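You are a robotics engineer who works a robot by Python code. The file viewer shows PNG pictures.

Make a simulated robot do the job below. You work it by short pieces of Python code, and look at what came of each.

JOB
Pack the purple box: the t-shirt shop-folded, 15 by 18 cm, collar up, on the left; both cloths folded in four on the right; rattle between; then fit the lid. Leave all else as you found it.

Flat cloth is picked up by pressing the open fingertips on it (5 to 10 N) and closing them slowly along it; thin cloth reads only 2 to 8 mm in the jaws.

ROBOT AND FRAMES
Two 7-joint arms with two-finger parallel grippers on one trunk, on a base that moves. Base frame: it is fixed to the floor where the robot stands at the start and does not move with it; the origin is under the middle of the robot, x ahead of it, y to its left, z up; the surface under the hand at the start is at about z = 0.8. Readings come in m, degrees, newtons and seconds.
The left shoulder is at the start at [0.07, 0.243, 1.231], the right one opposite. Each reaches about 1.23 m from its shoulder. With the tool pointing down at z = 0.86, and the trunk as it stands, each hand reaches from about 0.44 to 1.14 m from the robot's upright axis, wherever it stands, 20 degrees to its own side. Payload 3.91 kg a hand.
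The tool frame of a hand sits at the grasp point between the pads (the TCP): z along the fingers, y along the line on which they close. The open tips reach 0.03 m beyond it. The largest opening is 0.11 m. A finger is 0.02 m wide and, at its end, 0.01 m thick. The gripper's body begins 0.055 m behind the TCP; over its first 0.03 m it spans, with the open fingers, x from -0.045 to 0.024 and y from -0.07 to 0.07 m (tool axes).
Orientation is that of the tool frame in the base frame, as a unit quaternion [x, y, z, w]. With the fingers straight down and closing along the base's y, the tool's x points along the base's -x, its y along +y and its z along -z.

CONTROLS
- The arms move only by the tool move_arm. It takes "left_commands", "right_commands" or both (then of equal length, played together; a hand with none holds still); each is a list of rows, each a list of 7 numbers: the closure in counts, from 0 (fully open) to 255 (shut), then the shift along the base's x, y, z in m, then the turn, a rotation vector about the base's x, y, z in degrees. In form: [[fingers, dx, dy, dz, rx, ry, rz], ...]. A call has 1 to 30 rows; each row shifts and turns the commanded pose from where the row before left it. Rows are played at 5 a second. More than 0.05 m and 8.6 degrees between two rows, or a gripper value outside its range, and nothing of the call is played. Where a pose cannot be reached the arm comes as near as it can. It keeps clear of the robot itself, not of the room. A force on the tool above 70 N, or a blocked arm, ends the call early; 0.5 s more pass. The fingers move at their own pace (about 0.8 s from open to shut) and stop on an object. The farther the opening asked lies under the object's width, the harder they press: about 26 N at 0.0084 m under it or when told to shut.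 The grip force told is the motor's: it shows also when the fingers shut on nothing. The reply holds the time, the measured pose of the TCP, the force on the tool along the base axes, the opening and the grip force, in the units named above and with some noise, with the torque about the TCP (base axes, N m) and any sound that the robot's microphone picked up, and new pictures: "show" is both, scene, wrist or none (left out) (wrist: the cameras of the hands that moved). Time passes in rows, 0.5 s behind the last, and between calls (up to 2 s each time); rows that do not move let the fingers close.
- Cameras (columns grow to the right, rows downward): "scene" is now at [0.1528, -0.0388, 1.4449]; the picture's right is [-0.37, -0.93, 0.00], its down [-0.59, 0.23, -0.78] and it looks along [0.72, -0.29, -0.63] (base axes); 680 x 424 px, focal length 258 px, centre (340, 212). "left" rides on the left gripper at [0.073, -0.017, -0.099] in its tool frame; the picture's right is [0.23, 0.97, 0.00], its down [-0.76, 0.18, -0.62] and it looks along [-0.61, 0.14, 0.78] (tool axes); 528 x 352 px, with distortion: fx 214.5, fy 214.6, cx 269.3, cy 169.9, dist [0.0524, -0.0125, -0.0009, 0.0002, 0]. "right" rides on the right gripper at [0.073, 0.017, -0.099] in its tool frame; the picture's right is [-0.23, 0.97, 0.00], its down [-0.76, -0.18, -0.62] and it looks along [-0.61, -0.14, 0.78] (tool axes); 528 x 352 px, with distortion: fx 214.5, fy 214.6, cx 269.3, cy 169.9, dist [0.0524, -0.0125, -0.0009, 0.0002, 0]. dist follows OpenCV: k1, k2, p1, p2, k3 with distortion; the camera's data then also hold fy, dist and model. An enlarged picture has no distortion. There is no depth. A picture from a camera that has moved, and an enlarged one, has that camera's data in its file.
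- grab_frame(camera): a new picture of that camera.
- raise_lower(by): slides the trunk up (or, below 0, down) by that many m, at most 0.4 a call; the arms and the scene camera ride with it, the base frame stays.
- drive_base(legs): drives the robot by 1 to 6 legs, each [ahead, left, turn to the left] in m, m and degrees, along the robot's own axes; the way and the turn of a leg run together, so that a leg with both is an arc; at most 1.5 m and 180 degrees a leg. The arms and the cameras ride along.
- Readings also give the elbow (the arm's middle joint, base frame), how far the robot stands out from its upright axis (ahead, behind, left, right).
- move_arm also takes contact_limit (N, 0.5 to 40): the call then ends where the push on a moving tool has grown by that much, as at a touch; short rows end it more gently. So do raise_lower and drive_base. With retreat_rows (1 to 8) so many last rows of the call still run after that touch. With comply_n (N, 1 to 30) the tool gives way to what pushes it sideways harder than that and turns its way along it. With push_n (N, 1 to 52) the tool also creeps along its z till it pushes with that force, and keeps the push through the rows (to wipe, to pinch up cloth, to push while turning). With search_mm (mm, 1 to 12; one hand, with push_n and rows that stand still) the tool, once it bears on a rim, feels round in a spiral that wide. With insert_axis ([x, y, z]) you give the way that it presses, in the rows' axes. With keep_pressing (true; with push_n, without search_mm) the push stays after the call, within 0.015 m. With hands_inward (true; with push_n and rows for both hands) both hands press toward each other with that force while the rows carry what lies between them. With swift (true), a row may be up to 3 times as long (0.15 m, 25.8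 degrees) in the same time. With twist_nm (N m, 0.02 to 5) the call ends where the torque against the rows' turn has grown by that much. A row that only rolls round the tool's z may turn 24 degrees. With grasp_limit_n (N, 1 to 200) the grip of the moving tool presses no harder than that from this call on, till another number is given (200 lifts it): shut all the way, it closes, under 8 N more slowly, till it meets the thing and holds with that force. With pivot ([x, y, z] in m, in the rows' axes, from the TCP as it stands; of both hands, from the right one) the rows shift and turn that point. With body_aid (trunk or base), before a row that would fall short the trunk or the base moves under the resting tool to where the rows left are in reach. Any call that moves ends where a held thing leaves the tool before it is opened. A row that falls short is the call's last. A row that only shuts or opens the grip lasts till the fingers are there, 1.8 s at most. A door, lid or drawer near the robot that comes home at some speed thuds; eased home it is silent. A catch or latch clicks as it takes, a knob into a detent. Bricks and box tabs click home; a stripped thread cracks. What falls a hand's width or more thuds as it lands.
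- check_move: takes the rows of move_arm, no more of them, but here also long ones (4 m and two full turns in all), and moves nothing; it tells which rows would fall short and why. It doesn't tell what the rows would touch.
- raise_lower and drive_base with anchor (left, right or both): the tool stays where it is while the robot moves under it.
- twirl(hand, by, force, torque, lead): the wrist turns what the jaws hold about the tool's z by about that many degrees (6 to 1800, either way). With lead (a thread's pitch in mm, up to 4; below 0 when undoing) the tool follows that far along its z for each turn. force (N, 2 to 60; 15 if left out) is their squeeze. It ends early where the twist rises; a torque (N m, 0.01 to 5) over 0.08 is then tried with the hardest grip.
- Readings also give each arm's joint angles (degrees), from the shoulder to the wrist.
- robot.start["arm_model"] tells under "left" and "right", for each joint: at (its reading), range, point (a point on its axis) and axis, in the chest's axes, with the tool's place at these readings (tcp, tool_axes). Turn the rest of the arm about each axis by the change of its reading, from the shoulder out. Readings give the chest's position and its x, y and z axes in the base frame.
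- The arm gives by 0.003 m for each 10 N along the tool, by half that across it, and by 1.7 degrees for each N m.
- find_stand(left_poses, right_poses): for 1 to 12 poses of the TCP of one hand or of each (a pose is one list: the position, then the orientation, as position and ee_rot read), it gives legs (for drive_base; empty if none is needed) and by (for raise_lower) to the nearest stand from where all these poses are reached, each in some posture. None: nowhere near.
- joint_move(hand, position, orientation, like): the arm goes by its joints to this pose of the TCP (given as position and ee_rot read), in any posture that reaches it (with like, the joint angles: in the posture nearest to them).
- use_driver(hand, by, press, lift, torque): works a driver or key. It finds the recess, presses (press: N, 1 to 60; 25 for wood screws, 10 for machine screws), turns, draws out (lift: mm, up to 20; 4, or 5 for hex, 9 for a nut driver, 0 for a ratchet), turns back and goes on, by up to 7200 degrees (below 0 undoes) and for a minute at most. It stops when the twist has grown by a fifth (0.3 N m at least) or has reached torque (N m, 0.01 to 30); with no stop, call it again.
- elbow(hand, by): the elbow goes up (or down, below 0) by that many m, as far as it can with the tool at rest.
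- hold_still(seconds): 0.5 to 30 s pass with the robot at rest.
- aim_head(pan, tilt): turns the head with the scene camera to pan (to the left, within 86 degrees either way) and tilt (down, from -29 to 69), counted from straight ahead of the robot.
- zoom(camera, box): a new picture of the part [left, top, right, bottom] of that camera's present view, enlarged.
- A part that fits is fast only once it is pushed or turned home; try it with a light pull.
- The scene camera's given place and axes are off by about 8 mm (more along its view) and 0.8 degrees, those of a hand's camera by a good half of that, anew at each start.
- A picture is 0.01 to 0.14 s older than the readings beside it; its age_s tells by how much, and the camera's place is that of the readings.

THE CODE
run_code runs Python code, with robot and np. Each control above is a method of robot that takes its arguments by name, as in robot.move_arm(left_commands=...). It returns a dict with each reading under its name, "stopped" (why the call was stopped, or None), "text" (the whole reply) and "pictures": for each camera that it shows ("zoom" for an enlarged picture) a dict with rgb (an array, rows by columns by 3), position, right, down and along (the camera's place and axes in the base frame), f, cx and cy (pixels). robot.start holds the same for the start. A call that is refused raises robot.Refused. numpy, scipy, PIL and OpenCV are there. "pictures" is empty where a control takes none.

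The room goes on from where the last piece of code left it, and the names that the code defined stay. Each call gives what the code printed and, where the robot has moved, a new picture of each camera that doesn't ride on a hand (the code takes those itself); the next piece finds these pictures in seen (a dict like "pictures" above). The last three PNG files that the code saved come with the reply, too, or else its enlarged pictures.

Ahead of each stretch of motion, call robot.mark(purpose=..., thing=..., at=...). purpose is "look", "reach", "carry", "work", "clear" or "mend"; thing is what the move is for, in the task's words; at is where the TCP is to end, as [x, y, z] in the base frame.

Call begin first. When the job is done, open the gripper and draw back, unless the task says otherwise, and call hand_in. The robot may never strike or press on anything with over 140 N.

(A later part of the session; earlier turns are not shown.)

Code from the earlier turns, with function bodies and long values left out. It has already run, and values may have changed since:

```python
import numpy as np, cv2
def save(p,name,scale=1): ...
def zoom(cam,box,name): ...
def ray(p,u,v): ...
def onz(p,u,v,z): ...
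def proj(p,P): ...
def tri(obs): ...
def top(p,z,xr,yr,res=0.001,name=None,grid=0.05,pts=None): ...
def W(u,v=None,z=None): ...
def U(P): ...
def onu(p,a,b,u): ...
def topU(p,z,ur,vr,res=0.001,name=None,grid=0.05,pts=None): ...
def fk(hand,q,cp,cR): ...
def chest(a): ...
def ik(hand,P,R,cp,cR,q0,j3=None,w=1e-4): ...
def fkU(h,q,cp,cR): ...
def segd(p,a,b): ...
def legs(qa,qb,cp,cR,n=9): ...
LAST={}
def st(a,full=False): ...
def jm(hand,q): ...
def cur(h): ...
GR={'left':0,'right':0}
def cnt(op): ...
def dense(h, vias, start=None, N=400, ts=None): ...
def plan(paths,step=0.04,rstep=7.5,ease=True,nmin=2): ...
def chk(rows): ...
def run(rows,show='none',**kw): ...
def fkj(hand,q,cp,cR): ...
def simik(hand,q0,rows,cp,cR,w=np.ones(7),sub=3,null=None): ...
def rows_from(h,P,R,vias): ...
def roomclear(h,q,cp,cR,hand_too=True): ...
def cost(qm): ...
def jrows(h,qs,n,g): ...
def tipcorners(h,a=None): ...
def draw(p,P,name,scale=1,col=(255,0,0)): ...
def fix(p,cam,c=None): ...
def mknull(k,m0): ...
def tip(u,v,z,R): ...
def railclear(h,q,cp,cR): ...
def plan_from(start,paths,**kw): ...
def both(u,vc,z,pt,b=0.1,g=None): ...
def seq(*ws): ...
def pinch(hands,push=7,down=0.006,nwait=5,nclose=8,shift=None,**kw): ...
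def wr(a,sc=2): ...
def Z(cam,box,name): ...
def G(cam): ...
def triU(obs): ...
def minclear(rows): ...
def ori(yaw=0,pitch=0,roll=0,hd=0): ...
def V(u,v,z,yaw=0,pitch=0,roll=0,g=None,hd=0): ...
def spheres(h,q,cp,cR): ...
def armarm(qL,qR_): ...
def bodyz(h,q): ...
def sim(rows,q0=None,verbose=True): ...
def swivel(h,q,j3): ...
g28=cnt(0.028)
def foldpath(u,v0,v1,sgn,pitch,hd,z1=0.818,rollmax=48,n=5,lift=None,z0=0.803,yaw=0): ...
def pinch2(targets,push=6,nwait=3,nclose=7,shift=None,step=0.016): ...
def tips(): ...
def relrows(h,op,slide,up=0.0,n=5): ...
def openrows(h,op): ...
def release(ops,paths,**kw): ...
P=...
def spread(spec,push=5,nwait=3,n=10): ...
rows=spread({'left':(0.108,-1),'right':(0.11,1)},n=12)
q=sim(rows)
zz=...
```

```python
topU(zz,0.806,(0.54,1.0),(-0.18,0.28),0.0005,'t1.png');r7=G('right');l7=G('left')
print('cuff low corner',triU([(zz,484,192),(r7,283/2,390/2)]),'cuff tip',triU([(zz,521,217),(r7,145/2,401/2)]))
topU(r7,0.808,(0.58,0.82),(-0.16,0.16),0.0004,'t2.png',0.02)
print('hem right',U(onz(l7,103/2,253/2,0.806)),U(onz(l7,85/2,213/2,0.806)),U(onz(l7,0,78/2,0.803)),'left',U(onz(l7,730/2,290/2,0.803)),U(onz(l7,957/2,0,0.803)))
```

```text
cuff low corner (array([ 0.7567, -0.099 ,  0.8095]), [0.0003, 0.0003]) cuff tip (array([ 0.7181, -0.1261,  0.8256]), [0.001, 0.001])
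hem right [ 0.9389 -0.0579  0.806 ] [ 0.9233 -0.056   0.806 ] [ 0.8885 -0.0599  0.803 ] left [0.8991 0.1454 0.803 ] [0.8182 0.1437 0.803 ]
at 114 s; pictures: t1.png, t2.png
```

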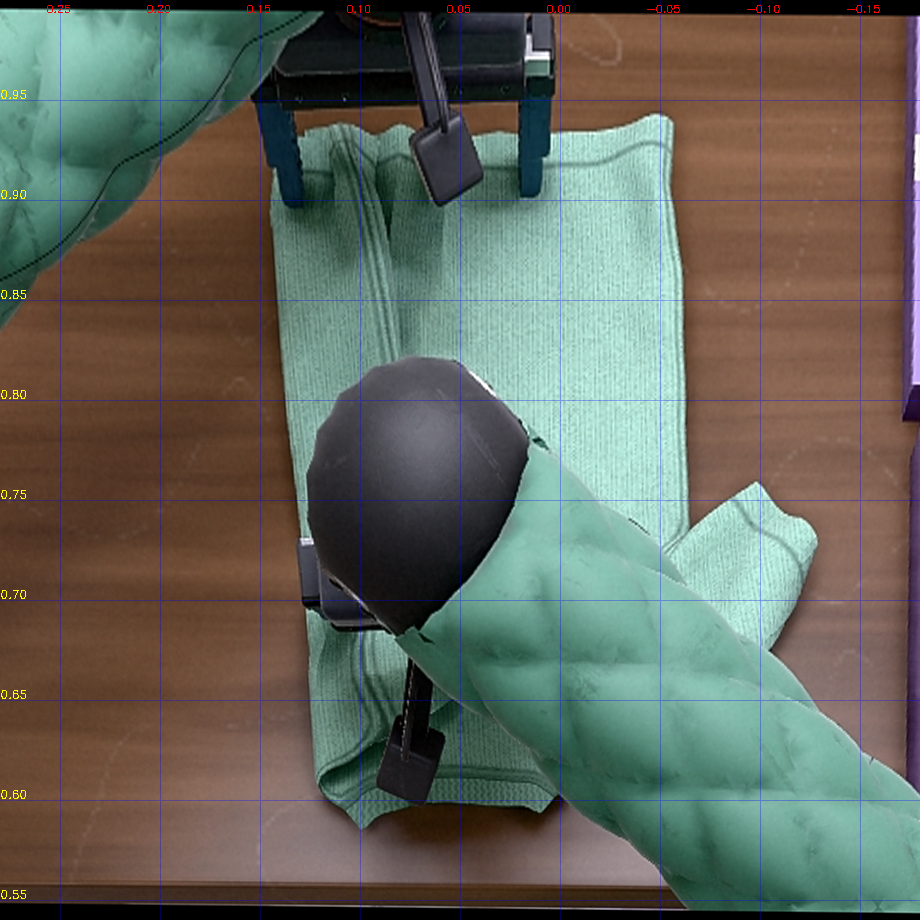

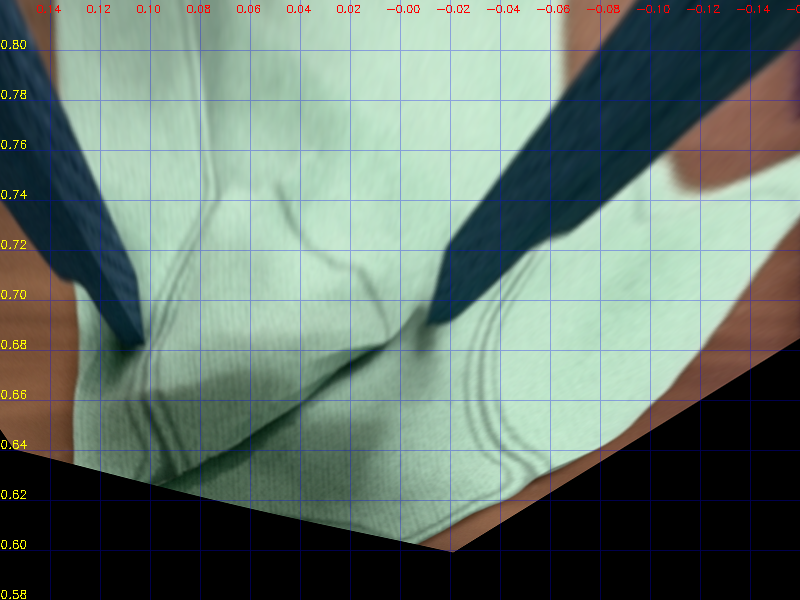

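```python
g38=cnt(0.038)
PA={'left':[V(0.911,0.07,0.828,0,10,1,None,2),V(0.914,-0.02,0.835,0,10,0,g28,4),V(0.916,-0.038,0.815,0,10,0,None,4)],
    'right':[V(0.698,0.045,0.84,0,22,-2,None,0),V(0.708,-0.08,0.858,0,15,0,g38,4),V(0.714,-0.107,0.838,0,12,0,None,4)]}
rowsA=plan(PA,step=0.035);q=sim(rowsA)
def simF(q):
    PF={'left':foldpath(0.916,-0.027,0.014,-1,10,4,z1=0.819,lift=0.024),'right':foldpath(0.714,-0.092,0.048,-1,20,4,z1=0.826,lift=0.06,z0=0.805)}
    return sim(plan_from({'left':V(0.916,-0.027,0.803,0,10,0,None,4),'right':V(0.714,-0.092,0.805,0,12,0,None,4)},PF,step=0.018),q)
simF(q)
for j3 in (-40,-30):
    print(j3);qq=swivel('right',LAST['right_joint angles'],j3);print(qq.round(),fkU('right',qq,*chest(LAST))[2][3]);simF(sim(rowsA,{'right':qq}))
```

```text
left arm 0.143 @0 [0.5  0.41 1.08] rail 0.074 body over table/box 0.096 umax 0.948 vmax 0.136 end q [ 48  10 -63  67  37 -82  53] j2min 9 j6min -83
right arm 0.038 @8 [ 0.28 -0.43  0.96] rail 0.285 body over table/box 0.047 umax 0.741 vmax 0.116 end q [ 18  24 -38 107  23 -95  37] j2min 13 j6min -95
  arm-arm 0.081 @8 of 9
left arm 0.141 @15 [0.42 0.41 1.01] rail 0.064 body over table/box 0.039 umax 0.947 vmax 0.133 end q [ 33  18 -42  74  70 -55  29] j2min 10 j6min -80
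right arm 0.027 @4 [ 0.31 -0.42  0.97] rail 0.254 body over table/box 0.060 umax 0.739 vmax 0.161 end q [   6  -13  -33   92  -60 -100    7] j2min -15 j6min -114
  arm-arm 0.005 @15 of 16
-40
[ 10.   7. -40. 103.  -6. -90.  39.] [ 0.2317 -0.261   0.9072]
left arm 0.143 @0 [0.5  0.41 1.08] rail 0.074 body over table/box 0.096 umax 0.948 vmax 0.136 end q [ 48  10 -63  67  37 -82  53] j2min 9 j6min -83
right arm 0.106 @8 [ 0.24 -0.35  0.92] rail 0.285 body over table/box 0.047 umax 0.741 vmax 0.116 end q [ 12  15 -27 107  14 -99  26] j2min 6 j6min -98
  arm-arm 0.081 @8 of 9
left arm 0.141 @15 [0.42 0.41 1.01] rail 0.064 body over table/box 0.039 umax 0.947 vmax 0.133 end q [ 33  18 -42  74  70 -55  29] j2min 10 j6min -80
right arm 0.110 @0 [ 0.24 -0.35  0.93] rail 0.254 body over table/box 0.060 umax 0.739 vmax 0.161 end q [  15   -2  -46   92  -44 -112   17] j2min -2 j6min -114
  arm-arm 0.005 @15 of 16
-30
[  4.  -3. -30. 103. -14. -88.  27.] [ 0.1766 -0.1793  0.8968]
left arm 0.143 @0 [0.5  0.41 1.08] rail 0.074 body over table/box 0.096 umax 0.948 vmax 0.136 end q [ 48  10 -63  67  37 -82  53] j2min 9 j6min -83
right arm 0.101 @8 [ 0.21 -0.25  0.9 ] rail 0.285 body over table/box 0.047 umax 0.741 vmax 0.116 end q [   7    4  -17  107    4 -101   14] j2min -3 j6min -100
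  arm-arm 0.081 @8 of 9
left arm 0.141 @15 [0.42 0.41 1.01] rail 0.064 body over table/box 0.039 umax 0.947 vmax 0.133 end q [ 33  18 -42  74  70 -55  29] j2min 10 j6min -80
right arm 0.104 @0 [ 0.21 -0.26  0.9 ] rail 0.254 body over table/box 0.060 umax 0.739 vmax 0.161 end q [  14   -3  -45   92  -45 -111   16] j2min -2 j6min -113
  arm-arm 0.005 @15 of 16
at 114 s; pictures: none, as the robot has not moved
```

```python
def foldpath2(u,v0,v1,r1,p0,p1,hd,z1=0.818,n=5,lift=0.03,z0=0.803,yaw=0,yaw1=None):
    out=[]
    for t in np.linspace(0,1,n+1)[1:]:
        s=(1-np.cos(np.pi*t))/2;v=v0+(v1-v0)*s
        out.append(V(u-np.tan(np.radians(hd))*(v-v0),v,z0+lift*np.sin(np.pi*t)+(z1-z0)*s,yaw,p0+(p1-p0)*t,r1*t,None,hd))
    return out
qq=swivel('right',LAST['right_joint angles'],-43)
for q0 in (None,{'right':qq}):
  q=sim(rowsA,q0,False)
  for rl,p1,rl2 in ((-35,28,-45),(-40,32,-45)):
    print(rl,p1)
    PF={'left':foldpath2(0.916,-0.027,0.014,rl2,10,5,4,z1=0.819,lift=0.024),'right':foldpath2(0.714,-0.092,0.048,rl,12,p1,4,z1=0.826,lift=0.06,z0=0.805)}
    sim(plan_from({'left':V(0.916,-0.027,0.803,0,10,0,None,4),'right':V(0.714,-0.092,0.805,0,12,0,None,4)},PF,step=0.018),q)
```

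```text
-35 28
left arm 0.151 @12 [0.45 0.4  1.03] rail 0.053 body over table/box 0.047 umax 0.948 vmax 0.132 end q [ 35  17 -42  71  71 -61  28] j2min 10 j6min -80
right arm 0.030 @3 [ 0.31 -0.41  0.97] rail 0.261 body over table/box 0.074 umax 0.740 vmax 0.147 end q [  29   13  -66  100  -12 -111   43] j2min 13 j6min -111
  arm-arm 0.062 @15 of 16
-40 32
left arm 0.151 @12 [0.45 0.4  1.03] rail 0.053 body over table/box 0.047 umax 0.948 vmax 0.132 end q [ 35  17 -42  71  71 -61  28] j2min 10 j6min -80
right arm 0.029 @3 [ 0.31 -0.42  0.97] rail 0.266 body over table/box 0.063 umax 0.740 vmax 0.150 end q [  30   13  -69  100  -17 -111   41] j2min 13 j6min -111
  arm-arm 0.059 @15 of 16
-35 28
left arm 0.151 @12 [0.45 0.4  1.03] rail 0.053 body over table/box 0.047 umax 0.948 vmax 0.132 end q [ 35  17 -42  71  71 -61  28] j2min 10 j6min -80
right arm 0.093 @3 [ 0.28 -0.37  0.94] rail 0.261 body over table/box 0.074 umax 0.740 vmax 0.147 end q [  23   10  -59  100  -20 -109   35] j2min 10 j6min -110
  arm-arm 0.062 @15 of 16
-40 32
left arm 0.151 @12 [0.45 0.4  1.03] rail 0.053 body over table/box 0.047 umax 0.948 vmax 0.132 end q [ 35  17 -42  71  71 -61  28] j2min 10 j6min -80
right arm 0.091 @3 [ 0.28 -0.37  0.94] rail 0.266 body over table/box 0.063 umax 0.740 vmax 0.150 end q [  23   11  -62  100  -25 -108   34] j2min 10 j6min -110
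  arm-arm 0.059 @15 of 16
at 114 s; pictures: none, as the robot has not moved
```

```python
robot.mark(purpose='reach',thing='t-shirt right side',at=V(0.714,-0.107,0.838,0,20,0,None,4)[0].tolist())
el=fkU('right',qq,*chest(LAST))[2][3]
a=st(robot.elbow(hand='right',by=-0.02))
PA['right']=[V(0.698,0.045,0.84,0,22,-2,None,0),V(0.708,-0.08,0.858,0,20,0,g38,4),V(0.714,-0.107,0.84,0,20,0,None,4)]
rowsA=plan(PA,step=0.035);q=sim(rowsA)
if not a['stopped'] and q['clear']>0.025 and chk(rowsA):
    a=run(rowsA,show='wrist');wr(a);zz=Z('scene',[285,180,385,275],'z1.png')
```

```text
t 114.2 stopped None
  left U [0.9061 0.0755 0.834 ] F [ 0.3 -1.1  3.1] open 0.1079 grip 0.1 elb [0.497 0.406 1.08 ] q [ 46  19 -62  74  40 -80  48]
  right U [0.6853 0.0499 0.8373] F [ 0.4 -0.5  2.9] open 0.1095 grip 0.1 elb [ 0.26  -0.295  0.916] q [ 14  10 -45 103  -2 -90  44]
   ['stops so far: 2, the hardest at 87 N']
left arm 0.142 @0 [0.5  0.41 1.08] rail 0.074 body over table/box 0.096 umax 0.947 vmax 0.137 end q [ 48  10 -63  67  37 -82  53] j2min 9 j6min -83
right arm 0.068 @8 [ 0.24 -0.41  0.94] rail 0.286 body over table/box 0.043 umax 0.725 vmax 0.117 end q [ 12  22 -34 110  14 -90  33] j2min 10 j6min -94
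  arm-arm 0.092 @1 of 9
9 rows: every row is in reach
t 117.2 stopped None
  left U [ 0.91   -0.038   0.8424] F [ 0.3  0.2 -0.1] open 0.0283 grip 0.0 elb [0.52  0.317 1.081] q [ 48  10 -63  68  36 -82  54]
  right U [ 0.7036 -0.1078  0.8665] F [0.3 0.1 0. ] open 0.0382 grip 0.0 elb [ 0.241 -0.405  0.939] q [ 12  22 -34 110  14 -90  34]
   ["left joints allow a turn about the tool's z of: [240.0, -140.0]", "right joints allow a turn about the tool's z of: [100.0, -280.0]", 'stops so far: 2, the hardest at 87 N']
at 117 s; pictures: scene, l.png, r.png, z1.png
```

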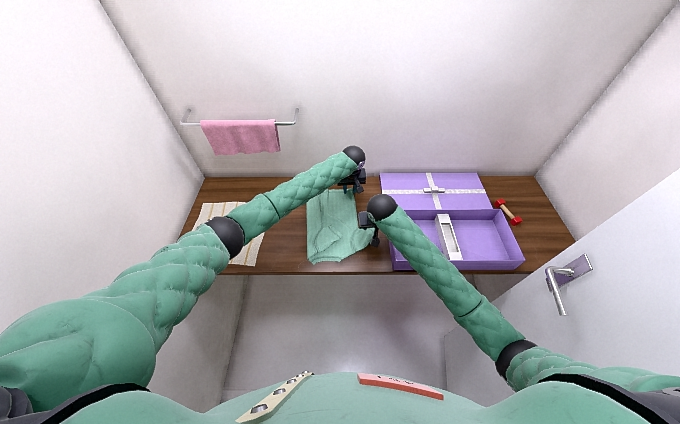

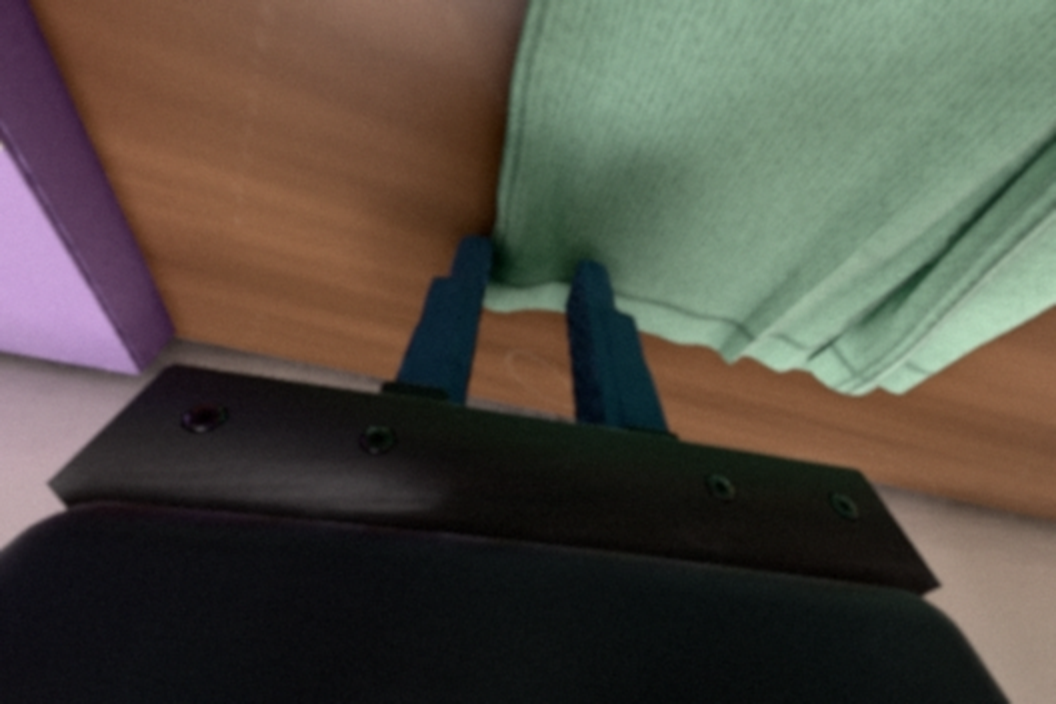

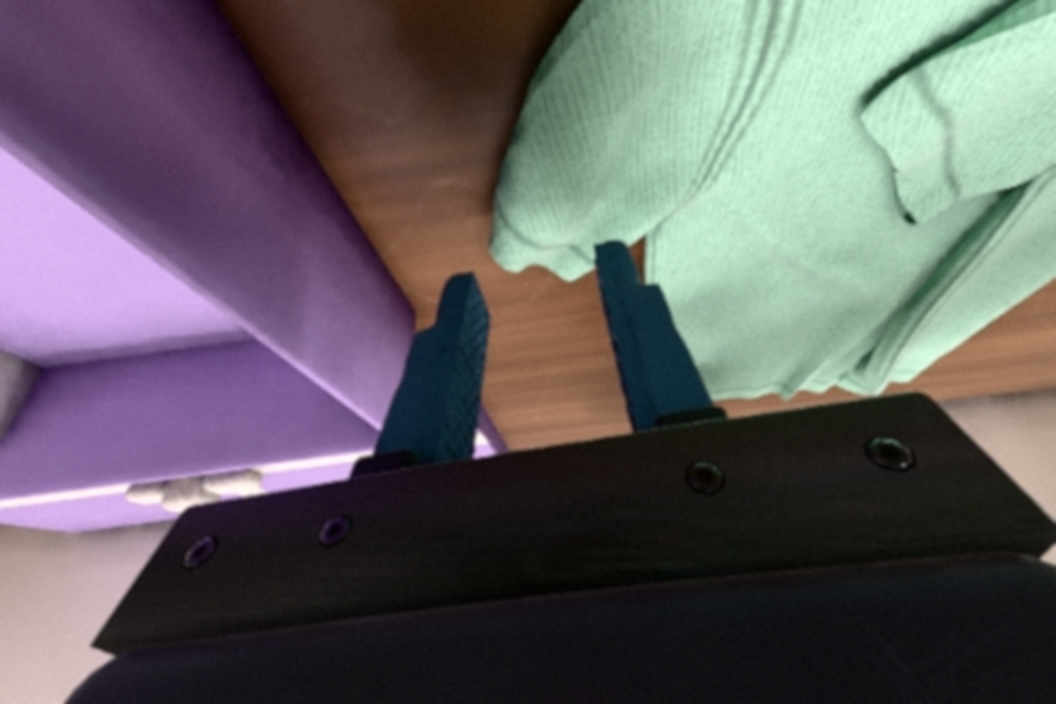

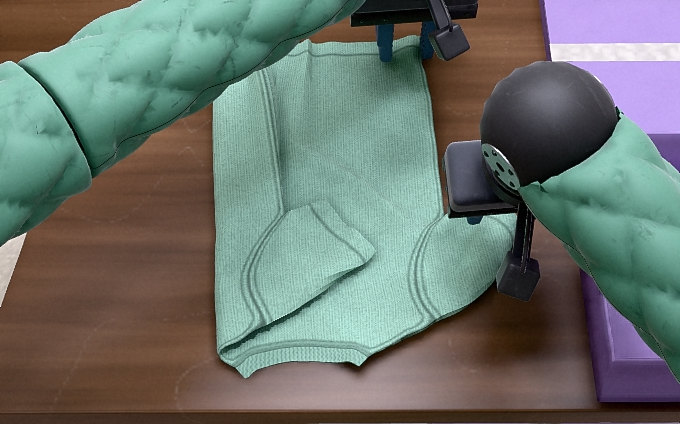

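```python
l8=G('left');print(U(onz(l8,497/2,225/2,0.804)),U(onz(l8,528/2,0,0.803)))
a=pinch2({'left':V(0.917,-0.036,0.806,0,10,0,None,4),'right':V(0.716,-0.107,0.808,0,20,0,None,4)},shift={'left':(0,0.011,0),'right':(0,0.015,0)});wr(a);tips()
```

```text
[ 0.9043 -0.0514  0.804 ] [ 0.8457 -0.0575  0.803 ]
t 117.9 stopped None
  left U [ 0.9117 -0.0359  0.8355] F [ 0.  -0.1  0. ] open 0.0283 grip 0.0 elb [0.52  0.315 1.079] q [ 47  10 -62  67  37 -81  53]
  right U [ 0.7069 -0.1076  0.8362] F [ 0.   0.  -0.2] open 0.0382 grip 0.0 elb [ 0.235 -0.403  0.936] q [ 11  21 -34 107  14 -86  33]
   ["left joints allow a turn about the tool's z of: [240.0, -140.0]", "right joints allow a turn about the tool's z of: [100.0, -280.0]", 'stops so far: 2, the hardest at 87 N']
t 120.9 stopped None
  left U [ 0.9128 -0.0257  0.8331] F [ 0.7 -2.   7.2] open 0.0044 grip 5.0 elb [0.516 0.323 1.078] q [ 47  10 -62  67  37 -81  52]
  right U [ 0.7085 -0.0927  0.8327] F [ 0.2 -1.4  4.6] open 0.0044 grip 25.8 elb [ 0.24  -0.391  0.933] q [ 12  20 -35 106  12 -86  33]
   ["left joints allow a turn about the tool's z of: [240.0, -140.0]", "right joints allow a turn about the tool's z of: [90.0, -280.0]", 'stops so far: 2, the hardest at 87 N']
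left tip [ 0.9178 -0.0256  0.8035]
right tip [ 0.7188 -0.092   0.8045]
at 121 s; pictures: scene, l.png, r.png
```

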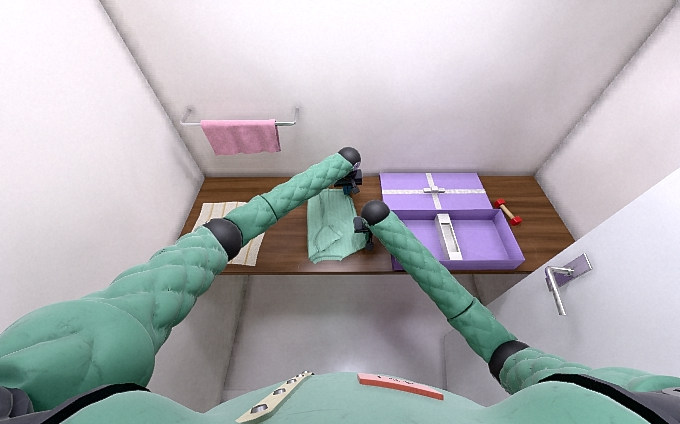

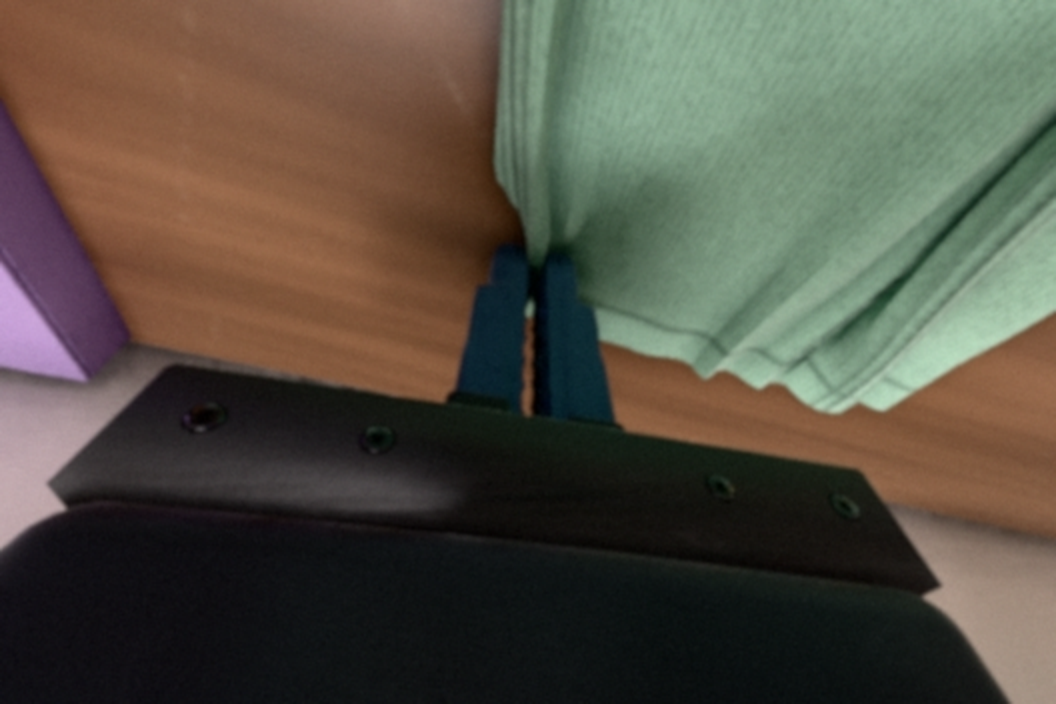

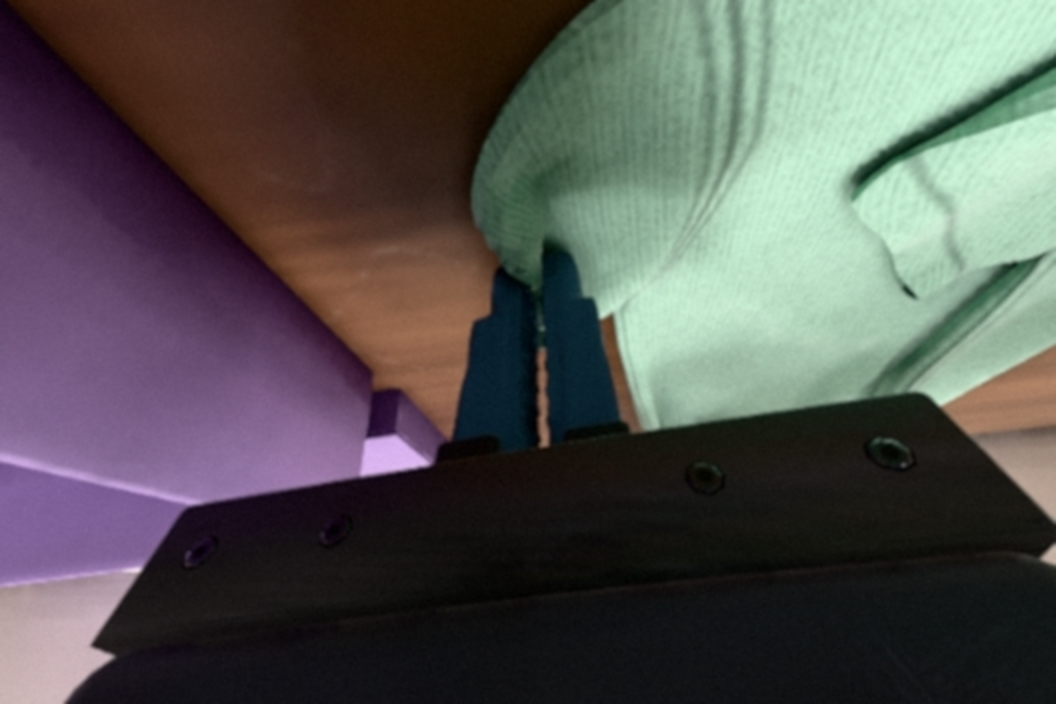

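```python
PF={'left':foldpath2(0.9178,-0.0256,0.016,-45,10,6,4,z1=0.818,lift=0.024),'right':foldpath2(0.7188,-0.092,0.05,-35,20,36,4,z1=0.828,lift=0.055,z0=0.805)}
rows=plan(PF,step=0.018);q=sim(rows)
robot.mark(purpose='work',thing='t-shirt right side',at=PF['right'][-1][0].tolist())
if q['clear']>0.025 and chk(rows):
    a=run(rows,show='wrist');wr(a);zz=Z('scene',[285,180,385,275],'z1.png');tips()
```

```text
left arm 0.142 @14 [0.43 0.4  1.02] rail 0.058 body over table/box 0.035 umax 0.950 vmax 0.144 end q [ 35  18 -41  71  71 -60  27] j2min 10 j6min -79
right arm 0.083 @0 [ 0.24 -0.39  0.94] rail 0.283 body over table/box 0.037 umax 0.729 vmax 0.160 end q [  22   10  -61   98  -25 -100   38] j2min 10 j6min -101
  arm-arm 0.070 @14 of 15
15 rows: every row is in reach
t 125.1 stopped None
  left U [0.9104 0.0373 0.836 ] F [0.  0.2 0.3] open 0.0039 grip 3.1 elb [0.43  0.4   1.017] q [ 34  18 -42  71  71 -60  26]
  right U [0.6903 0.0631 0.846 ] F [-0.1  0.1 -0.3] open 0.0044 grip 25.8 elb [ 0.315 -0.291  0.936] q [  21   10  -61   98  -26 -100   38]
   ["left joints allow a turn about the tool's z of: [200.0, -150.0]", "right joints allow a turn about the tool's z of: [110.0, -280.0]", 'stops so far: 2, the hardest at 87 N']
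left tip [0.9151 0.0166 0.8149]
right tip [0.7088 0.0505 0.826 ]
at 125 s; pictures: scene, l.png, r.png, z1.png
```

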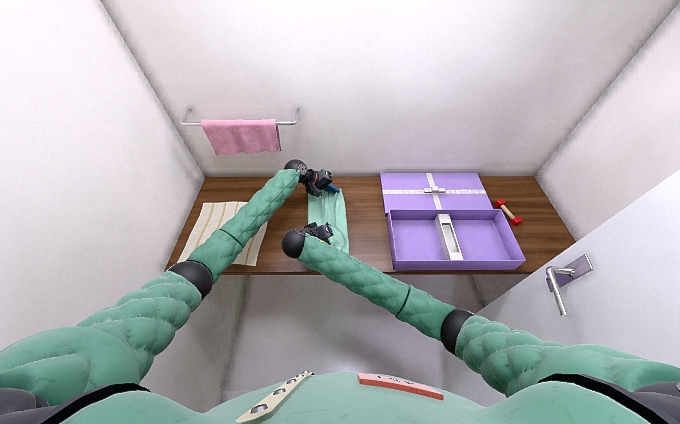

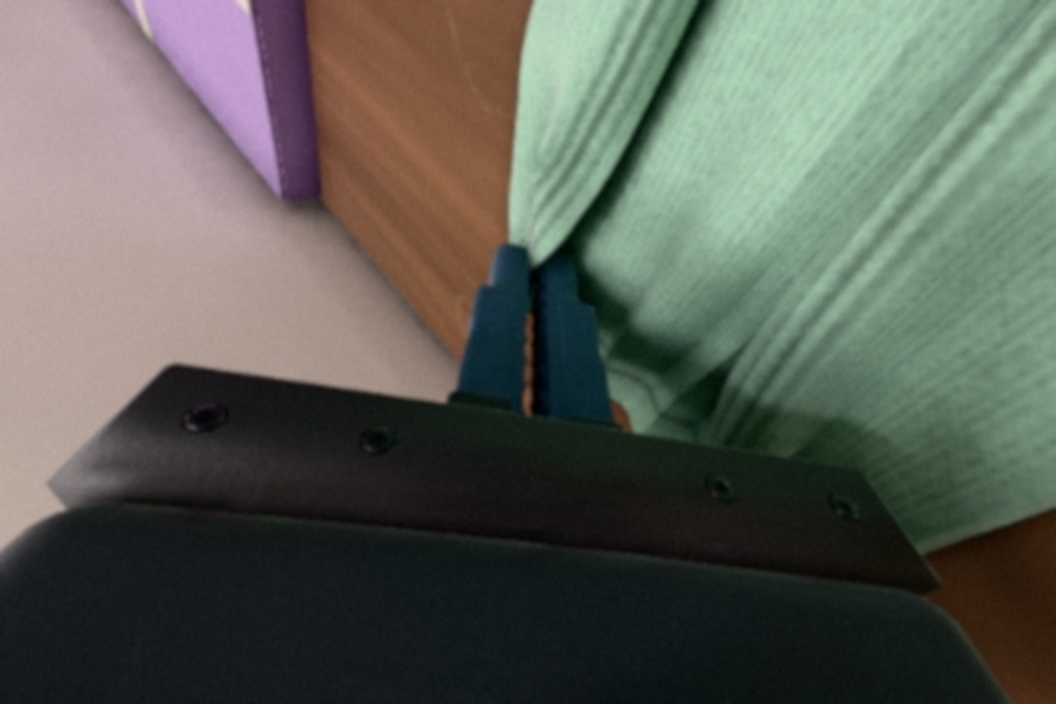

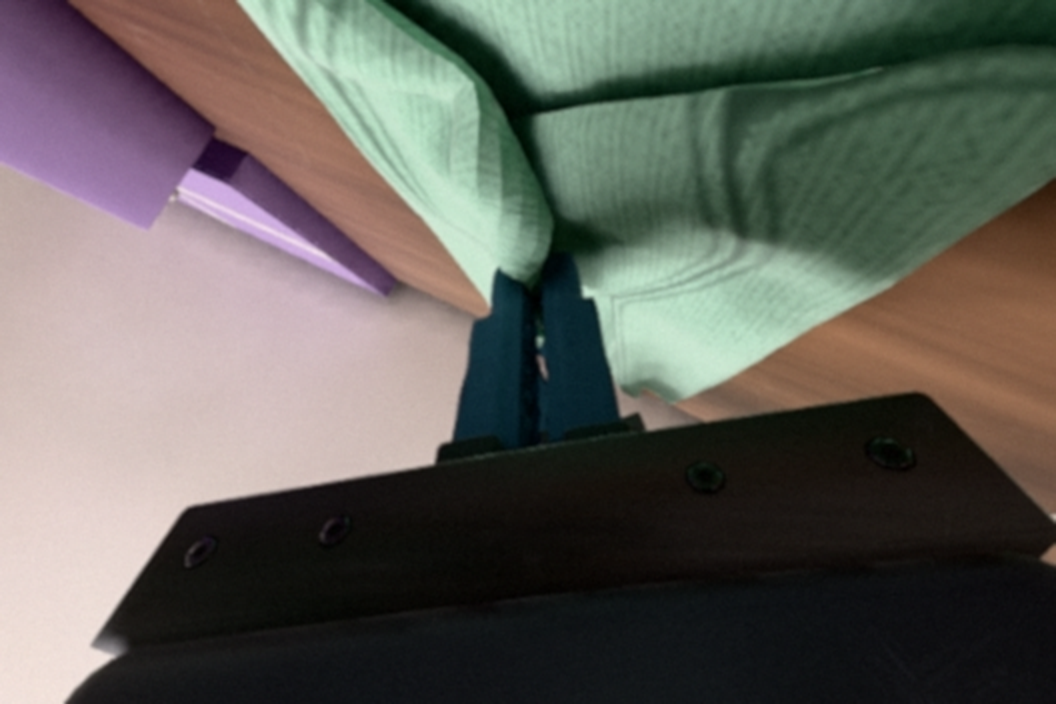

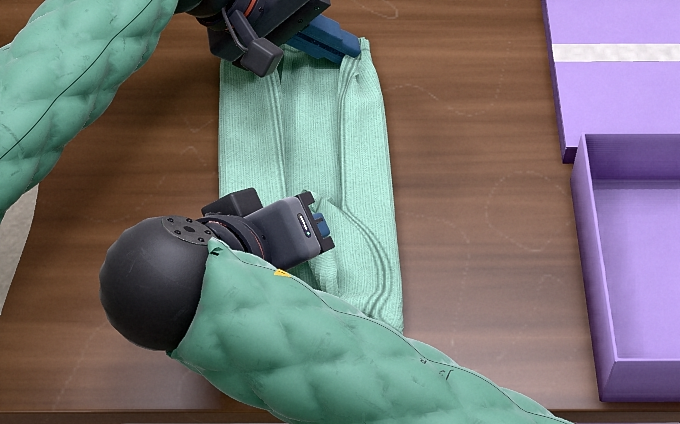

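```python
def edges(p,z,us,vr=(-0.16,0.3),kind='shirt'):
    vs=np.arange(vr[0],vr[1],0.0005);out=[]
    for u in us:
        uv=proj(p,np.array([W(u,v,z) for v in vs])).astype(np.float32)
        c=cv2.remap(p['rgb'],uv[None,:,0],uv[None,:,1],cv2.INTER_LINEAR)[0].astype(float)
        wood=(c[:,0]>c[:,1]*1.12)&(c[:,0]>c[:,2]*1.05)&(c[:,1]<165)
        i=np.where(np.diff(wood.astype(int))!=0)[0];out.append((round(u,3),[round(vs[k],3) for k in i]))
    return out
for e in edges(zz,0.804,np.arange(0.62,0.94,0.04),(-0.1,0.2)):print(e)
topU(zz,0.806,(0.54,1.0),(-0.18,0.28),0.0005,'t1.png');
```

```text
(np.float64(0.62), [np.float64(-0.029), np.float64(0.169), np.float64(0.171), np.float64(0.172), np.float64(0.174), np.float64(0.175), np.float64(0.177), np.float64(0.179), np.float64(0.186), np.float64(0.188), np.float64(0.19), np.float64(0.191), np.float64(0.191), np.float64(0.192), np.float64(0.192), np.float64(0.193), np.float64(0.194), np.float64(0.194)])
(np.float64(0.66), [np.float64(-0.025)])
(np.float64(0.7), [np.float64(-0.023), np.float64(0.091), np.float64(0.093)])
(np.float64(0.74), [np.float64(-0.021), np.float64(0.143)])
(np.float64(0.78), [np.float64(-0.019), np.float64(0.134)])
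(np.float64(0.82), [np.float64(-0.017), np.float64(0.137)])
(np.float64(0.86), [np.float64(-0.015), np.float64(0.139)])
(np.float64(0.9), [np.float64(-0.009), np.float64(0.141)])
at 125 s; pictures: t1.png
```

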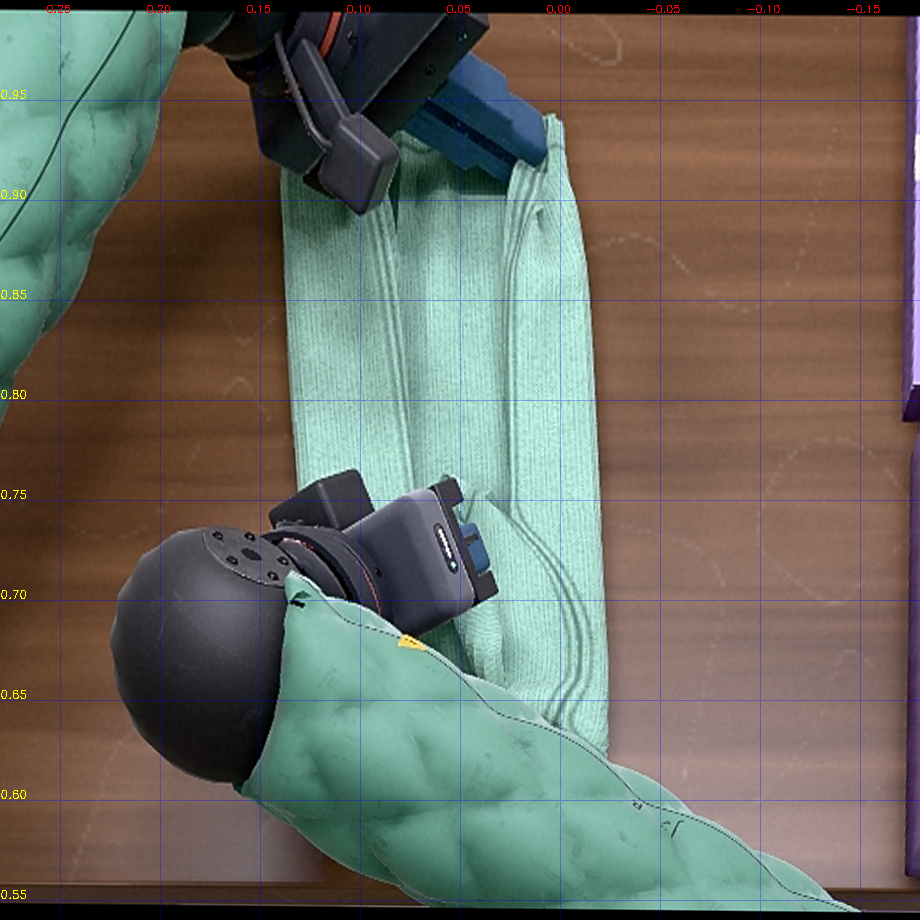

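```python
rows=release({'left':0.028,'right':0.028},{'left':[V(0.913,0.05,0.84,0,8,-38,None,4),V(0.912,0.06,0.865,0,10,-12,None,4)],'right':[V(0.69,0.078,0.853,0,34,-28,None,4),V(0.67,0.075,0.875,0,28,-5,None,4)]},step=0.02)
for h in rows: rows[h]=[[255,*W(0,0.005,0),0,0,0]]+rows[h]
q=sim(rows)
robot.mark(purpose='clear',thing='t-shirt right side',at=V(0.67,0.075,0.875,0,28,-5,None,4)[0].tolist())
if q['clear']>0.02 and chk(rows):
    a=run(rows,show='wrist');wr(a);zz=Z('scene',[285,180,385,275],'z1.png')
```

```text
left arm 0.110 @8 [0.45 0.44 1.05] rail 0.027 body over table/box 0.030 umax 0.948 vmax 0.179 end q [ 43  22 -54  80  46 -79  48] j2min 17 j6min -78
right arm 0.118 @0 [ 0.32 -0.28  0.94] rail 0.299 body over table/box 0.034 umax 0.685 vmax 0.188 end q [ 14   8 -47 110  -7 -96  41] j2min 7 j6min -101
  arm-arm 0.069 @0 of 15
15 rows: every row is in reach
t 128.6 stopped None
  left U [0.9064 0.071  0.8935] F [ 0.3  0.1 -0.5] open 0.0281 grip 0.0 elb [0.482 0.431 1.076] q [ 44  22 -54  80  46 -78  48]
  right U [0.6554 0.0807 0.9011] F [-0.1  0.1  0. ] open 0.0283 grip 0.0 elb [ 0.258 -0.281  0.914] q [ 14   9 -47 111  -7 -96  41]
   ["left joints allow a turn about the tool's z of: [230.0, -140.0]", "right joints allow a turn about the tool's z of: [60.0, -300.0]", 'stops so far: 2, the hardest at 87 N']
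at 129 s; pictures: scene, l.png, r.png, z1.png
```

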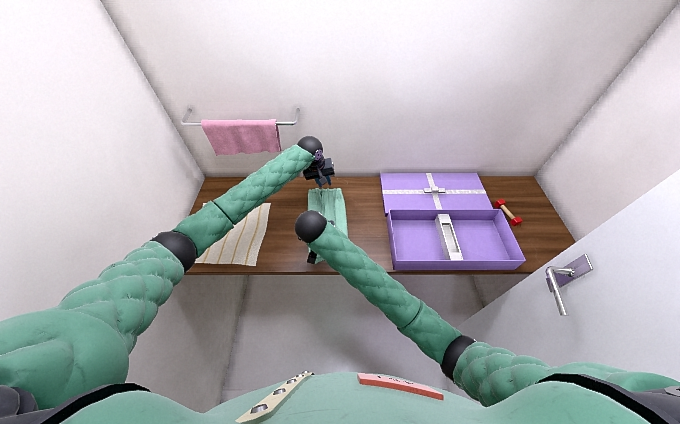

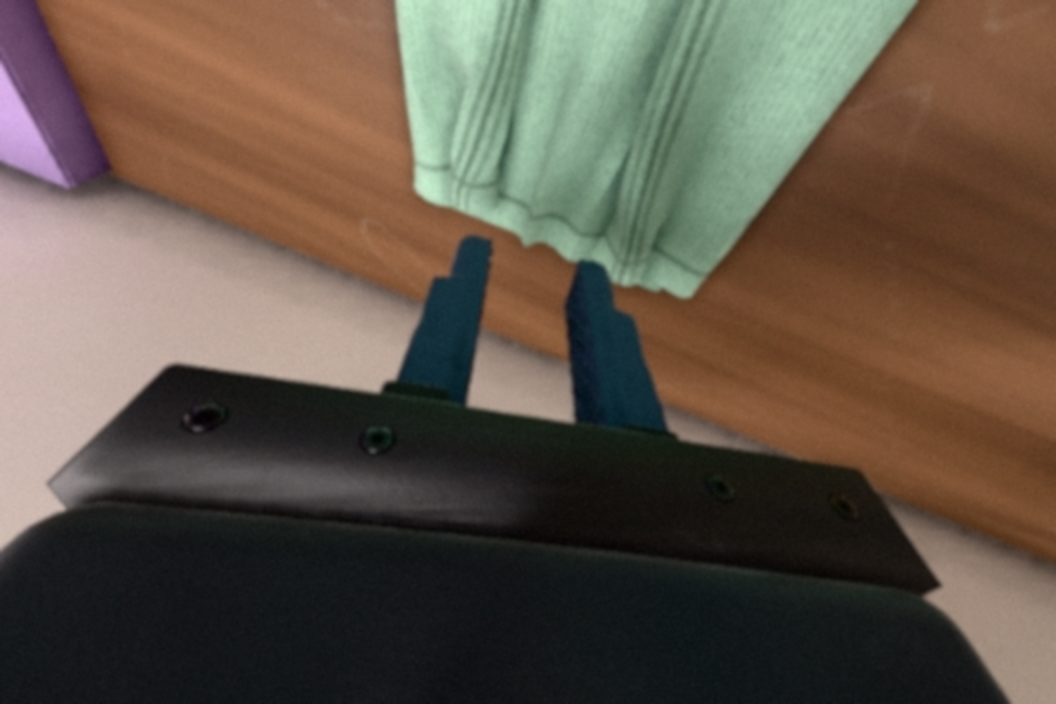

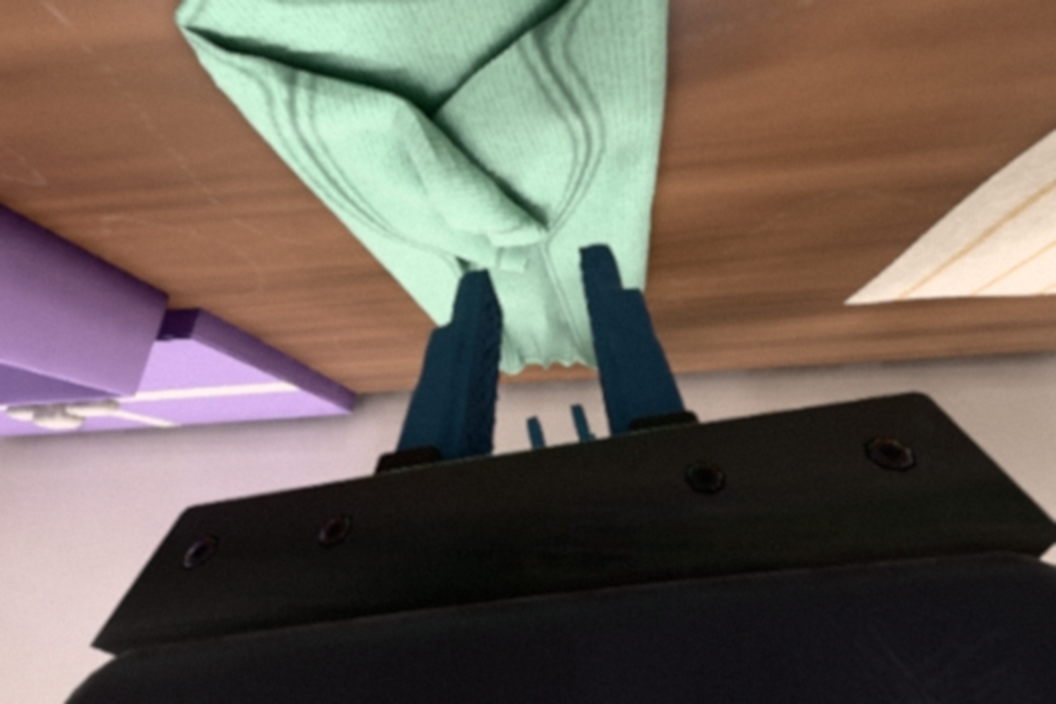

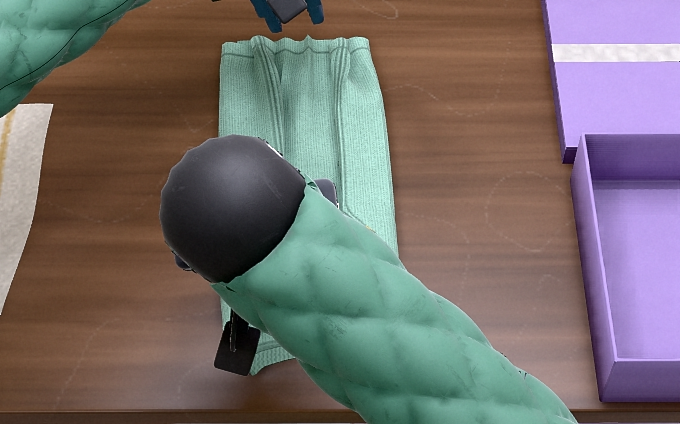

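```python
l9=G('left');print('hem',U(onz(l9,417/2,190/2,0.806)),U(onz(l9,560/2,252/2,0.804)),U(onz(l9,693/2,297/2,0.806)))
PA={'left':[V(0.915,0.066,0.845,45,4,-4,None,4),V(0.918,0.068,0.818,90,0,0,g28,4)],'right':[V(0.68,-0.03,0.875,40,25,0,None,4),V(0.72,-0.13,0.89,85,20,0,g28,4)]}
rowsA=plan(PA,rstep=8.3);q=sim(rowsA)
def foldU(u0,v0,u1,hd,yaw,p0,p1,z1,lift,n=6,z0=0.803,roll=0):
    out=[]
    for t in np.linspace(0,1,n+1)[1:]:
        s=(1-np.cos(np.pi*t))/2;u=u0+(u1-u0)*s
        out.append(V(u,v0+np.tan(np.radians(hd))*(u-u0),z0+lift*np.sin(np.pi*t)+(z1-z0)*s,yaw,p0+(p1-p0)*min(1,t*1.3),roll,None,hd))
    return out
q2=sim(plan_from({'left':V(0.907,0.068,0.803,90,0,0,None,4)},{'left':foldU(0.907,0.068,0.64,3.5,90,0,48,0.83,0.11)},step=0.025),q)
```

```text
hem [0.9377 0.0012 0.806 ] [0.9408 0.074  0.804 ] [0.9349 0.1413 0.806 ]
left arm 0.123 @0 [0.48 0.43 1.07] rail 0.033 body over table/box 0.105 umax 0.985 vmax 0.152 end q [ 40   9 -41  67  30 -95 127] j2min 9 j6min -94
right arm -0.042 @12 [ 0.35 -0.54  1.07] rail 0.302 body over table/box 0.091 umax 0.753 vmax 0.140 end q [ 32  40 -57 114  32 -84 -31] j2min 10 j6min -95
  arm-arm 0.117 @0 of 13
left arm 0.075 @18 [0.24 0.48 0.95] rail 0.052 body over table/box 0.058 umax 0.980 vmax 0.116 end q [ 13  27 -57 117 -19 -80 157] j2min 9 j6min -95
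  arm-arm 0.049 @11 of 19
at 129 s; pictures: none, as the robot has not moved
```

```python
PA={'left':[V(0.915,0.068,0.845,45,4,-4,None,4),V(0.920,0.071,0.818,90,0,0,g28,4)],'right':[V(0.68,-0.05,0.885,-35,25,0,None,4),V(0.72,-0.19,0.92,-75,22,0,g28,4)]}
rowsA=plan(PA,rstep=8.3);q=sim(rowsA)
q2=sim(plan_from({'left':V(0.909,0.071,0.803,90,0,0,None,4)},{'left':foldU(0.909,0.071,0.64,3.5,90,0,48,0.83,0.11)},step=0.025),q)
robot.mark(purpose='reach',thing='t-shirt hem',at=PA['left'][-1][0].tolist())
if q['clear']>0.03 and chk(rowsA):
    a=run(rowsA,show='wrist');wr(a);zz=Z('scene',[285,180,385,275],'z1.png')
    topU(zz,0.806,(0.54,1.0),(-0.18,0.28),0.0005,'t1.png')
```

```text
left arm 0.123 @0 [0.48 0.43 1.07] rail 0.033 body over table/box 0.105 umax 0.987 vmax 0.152 end q [ 40   9 -41  67  30 -95 126] j2min 9 j6min -94
right arm 0.145 @10 [ 0.18 -0.25  0.9 ] rail 0.302 body over table/box 0.093 umax 0.753 vmax 0.137 end q [   5    2   -5  117    2 -100   77] j2min 2 j6min -100
  arm-arm 0.113 @0 of 13
left arm 0.073 @18 [0.24 0.48 0.95] rail 0.049 body over table/box 0.058 umax 0.982 vmax 0.119 end q [ 12  27 -57 117 -19 -80 157] j2min 9 j6min -95
  arm-arm 0.056 @12 of 19
13 rows: every row is in reach
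t 132.2 stopped None
  left U [0.9197 0.071  0.8489] F [0.  0.2 0. ] open 0.0281 grip 0.0 elb [0.478 0.324 1.037] q [ 40  10 -40  67  31 -94 127]
  right U [ 0.7092 -0.1904  0.9482] F [ 0.1  0.2 -0.2] open 0.0283 grip 0.0 elb [ 0.19  -0.245  0.896] q [   5    3   -6  118    2 -100   78]
   ["left joints allow a turn about the tool's z of: [310.0, -70.0]", "right joints allow a turn about the tool's z of: [30.0, -350.0]", 'stops so far: 2, the hardest at 87 N']
at 132 s; pictures: scene, r.png, z1.png, t1.png
```

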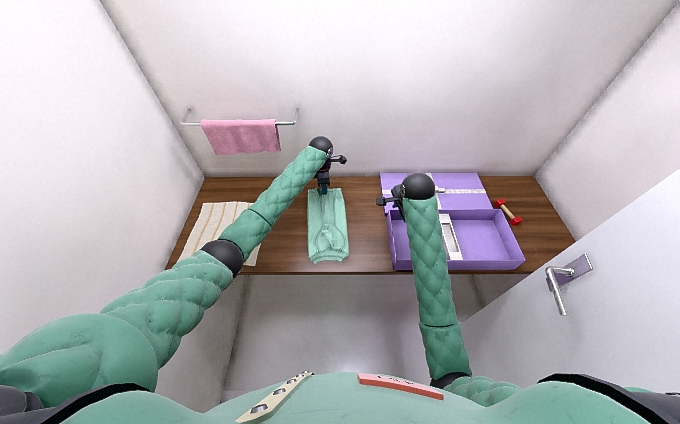

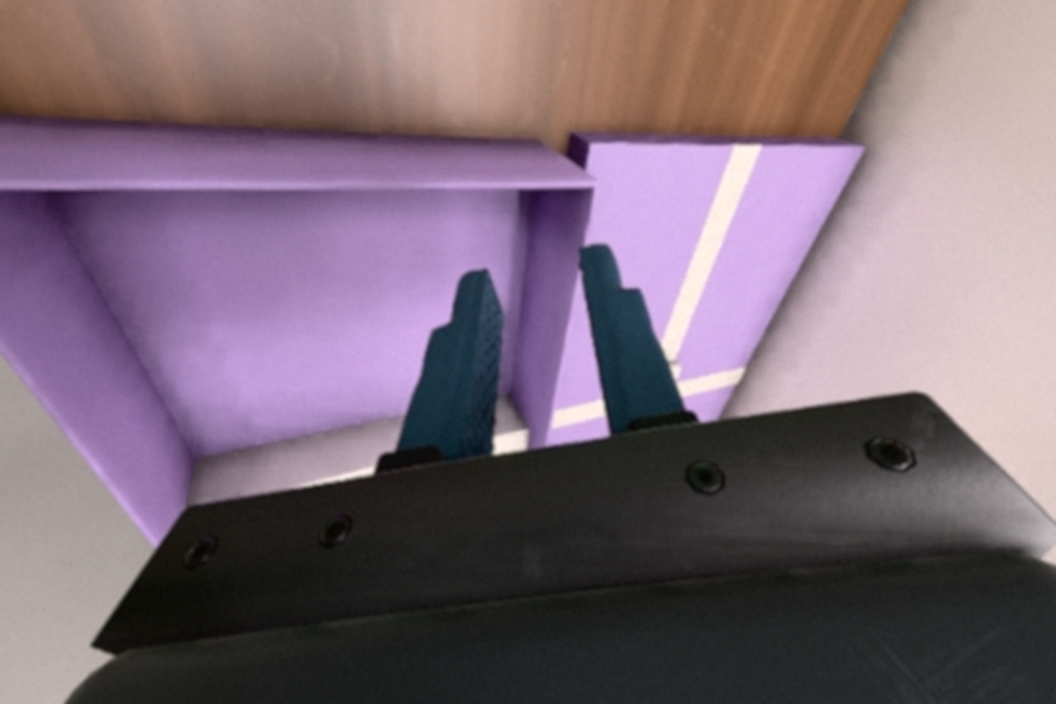

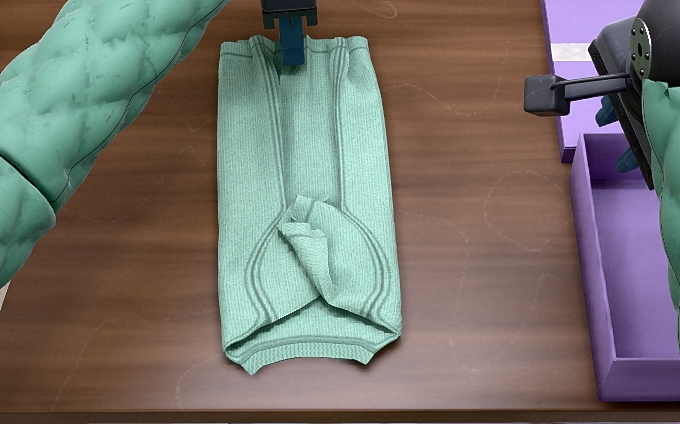

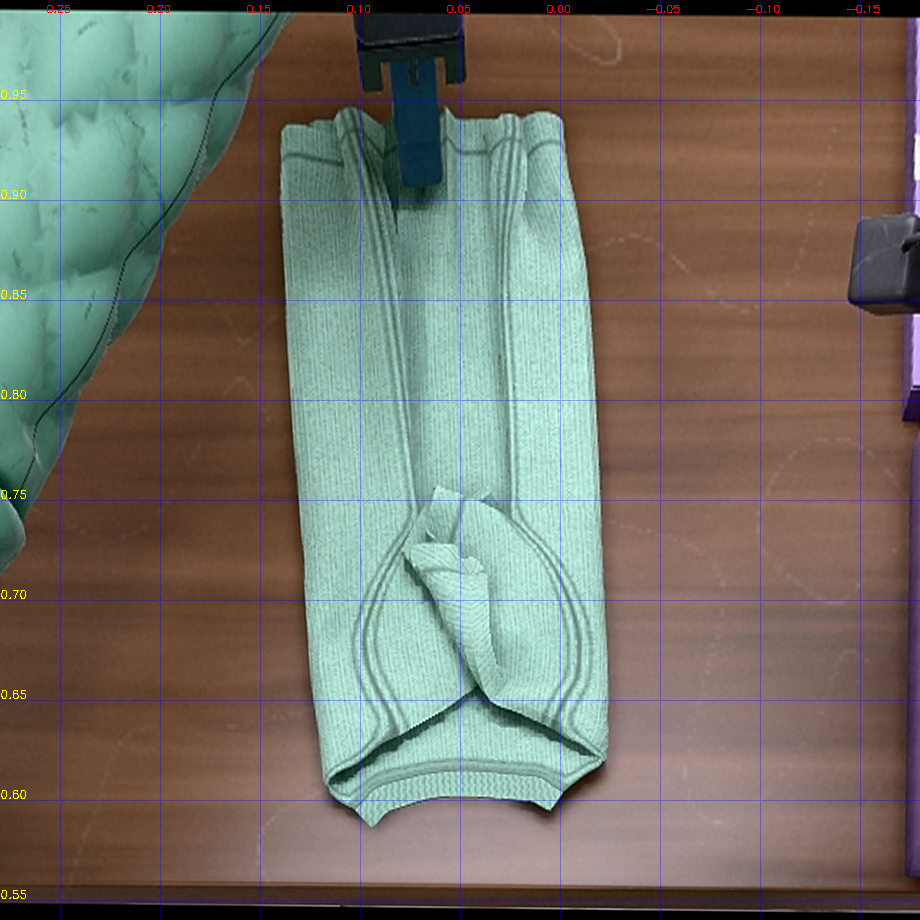

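```python
l10=G('left');save(l10,'l.png',2);Z('scene',[305,215,355,260],'z1.png');r10=fix(a['pictures']['right'],'right')
```

```text
at 132 s; pictures: l.png, z1.png
```

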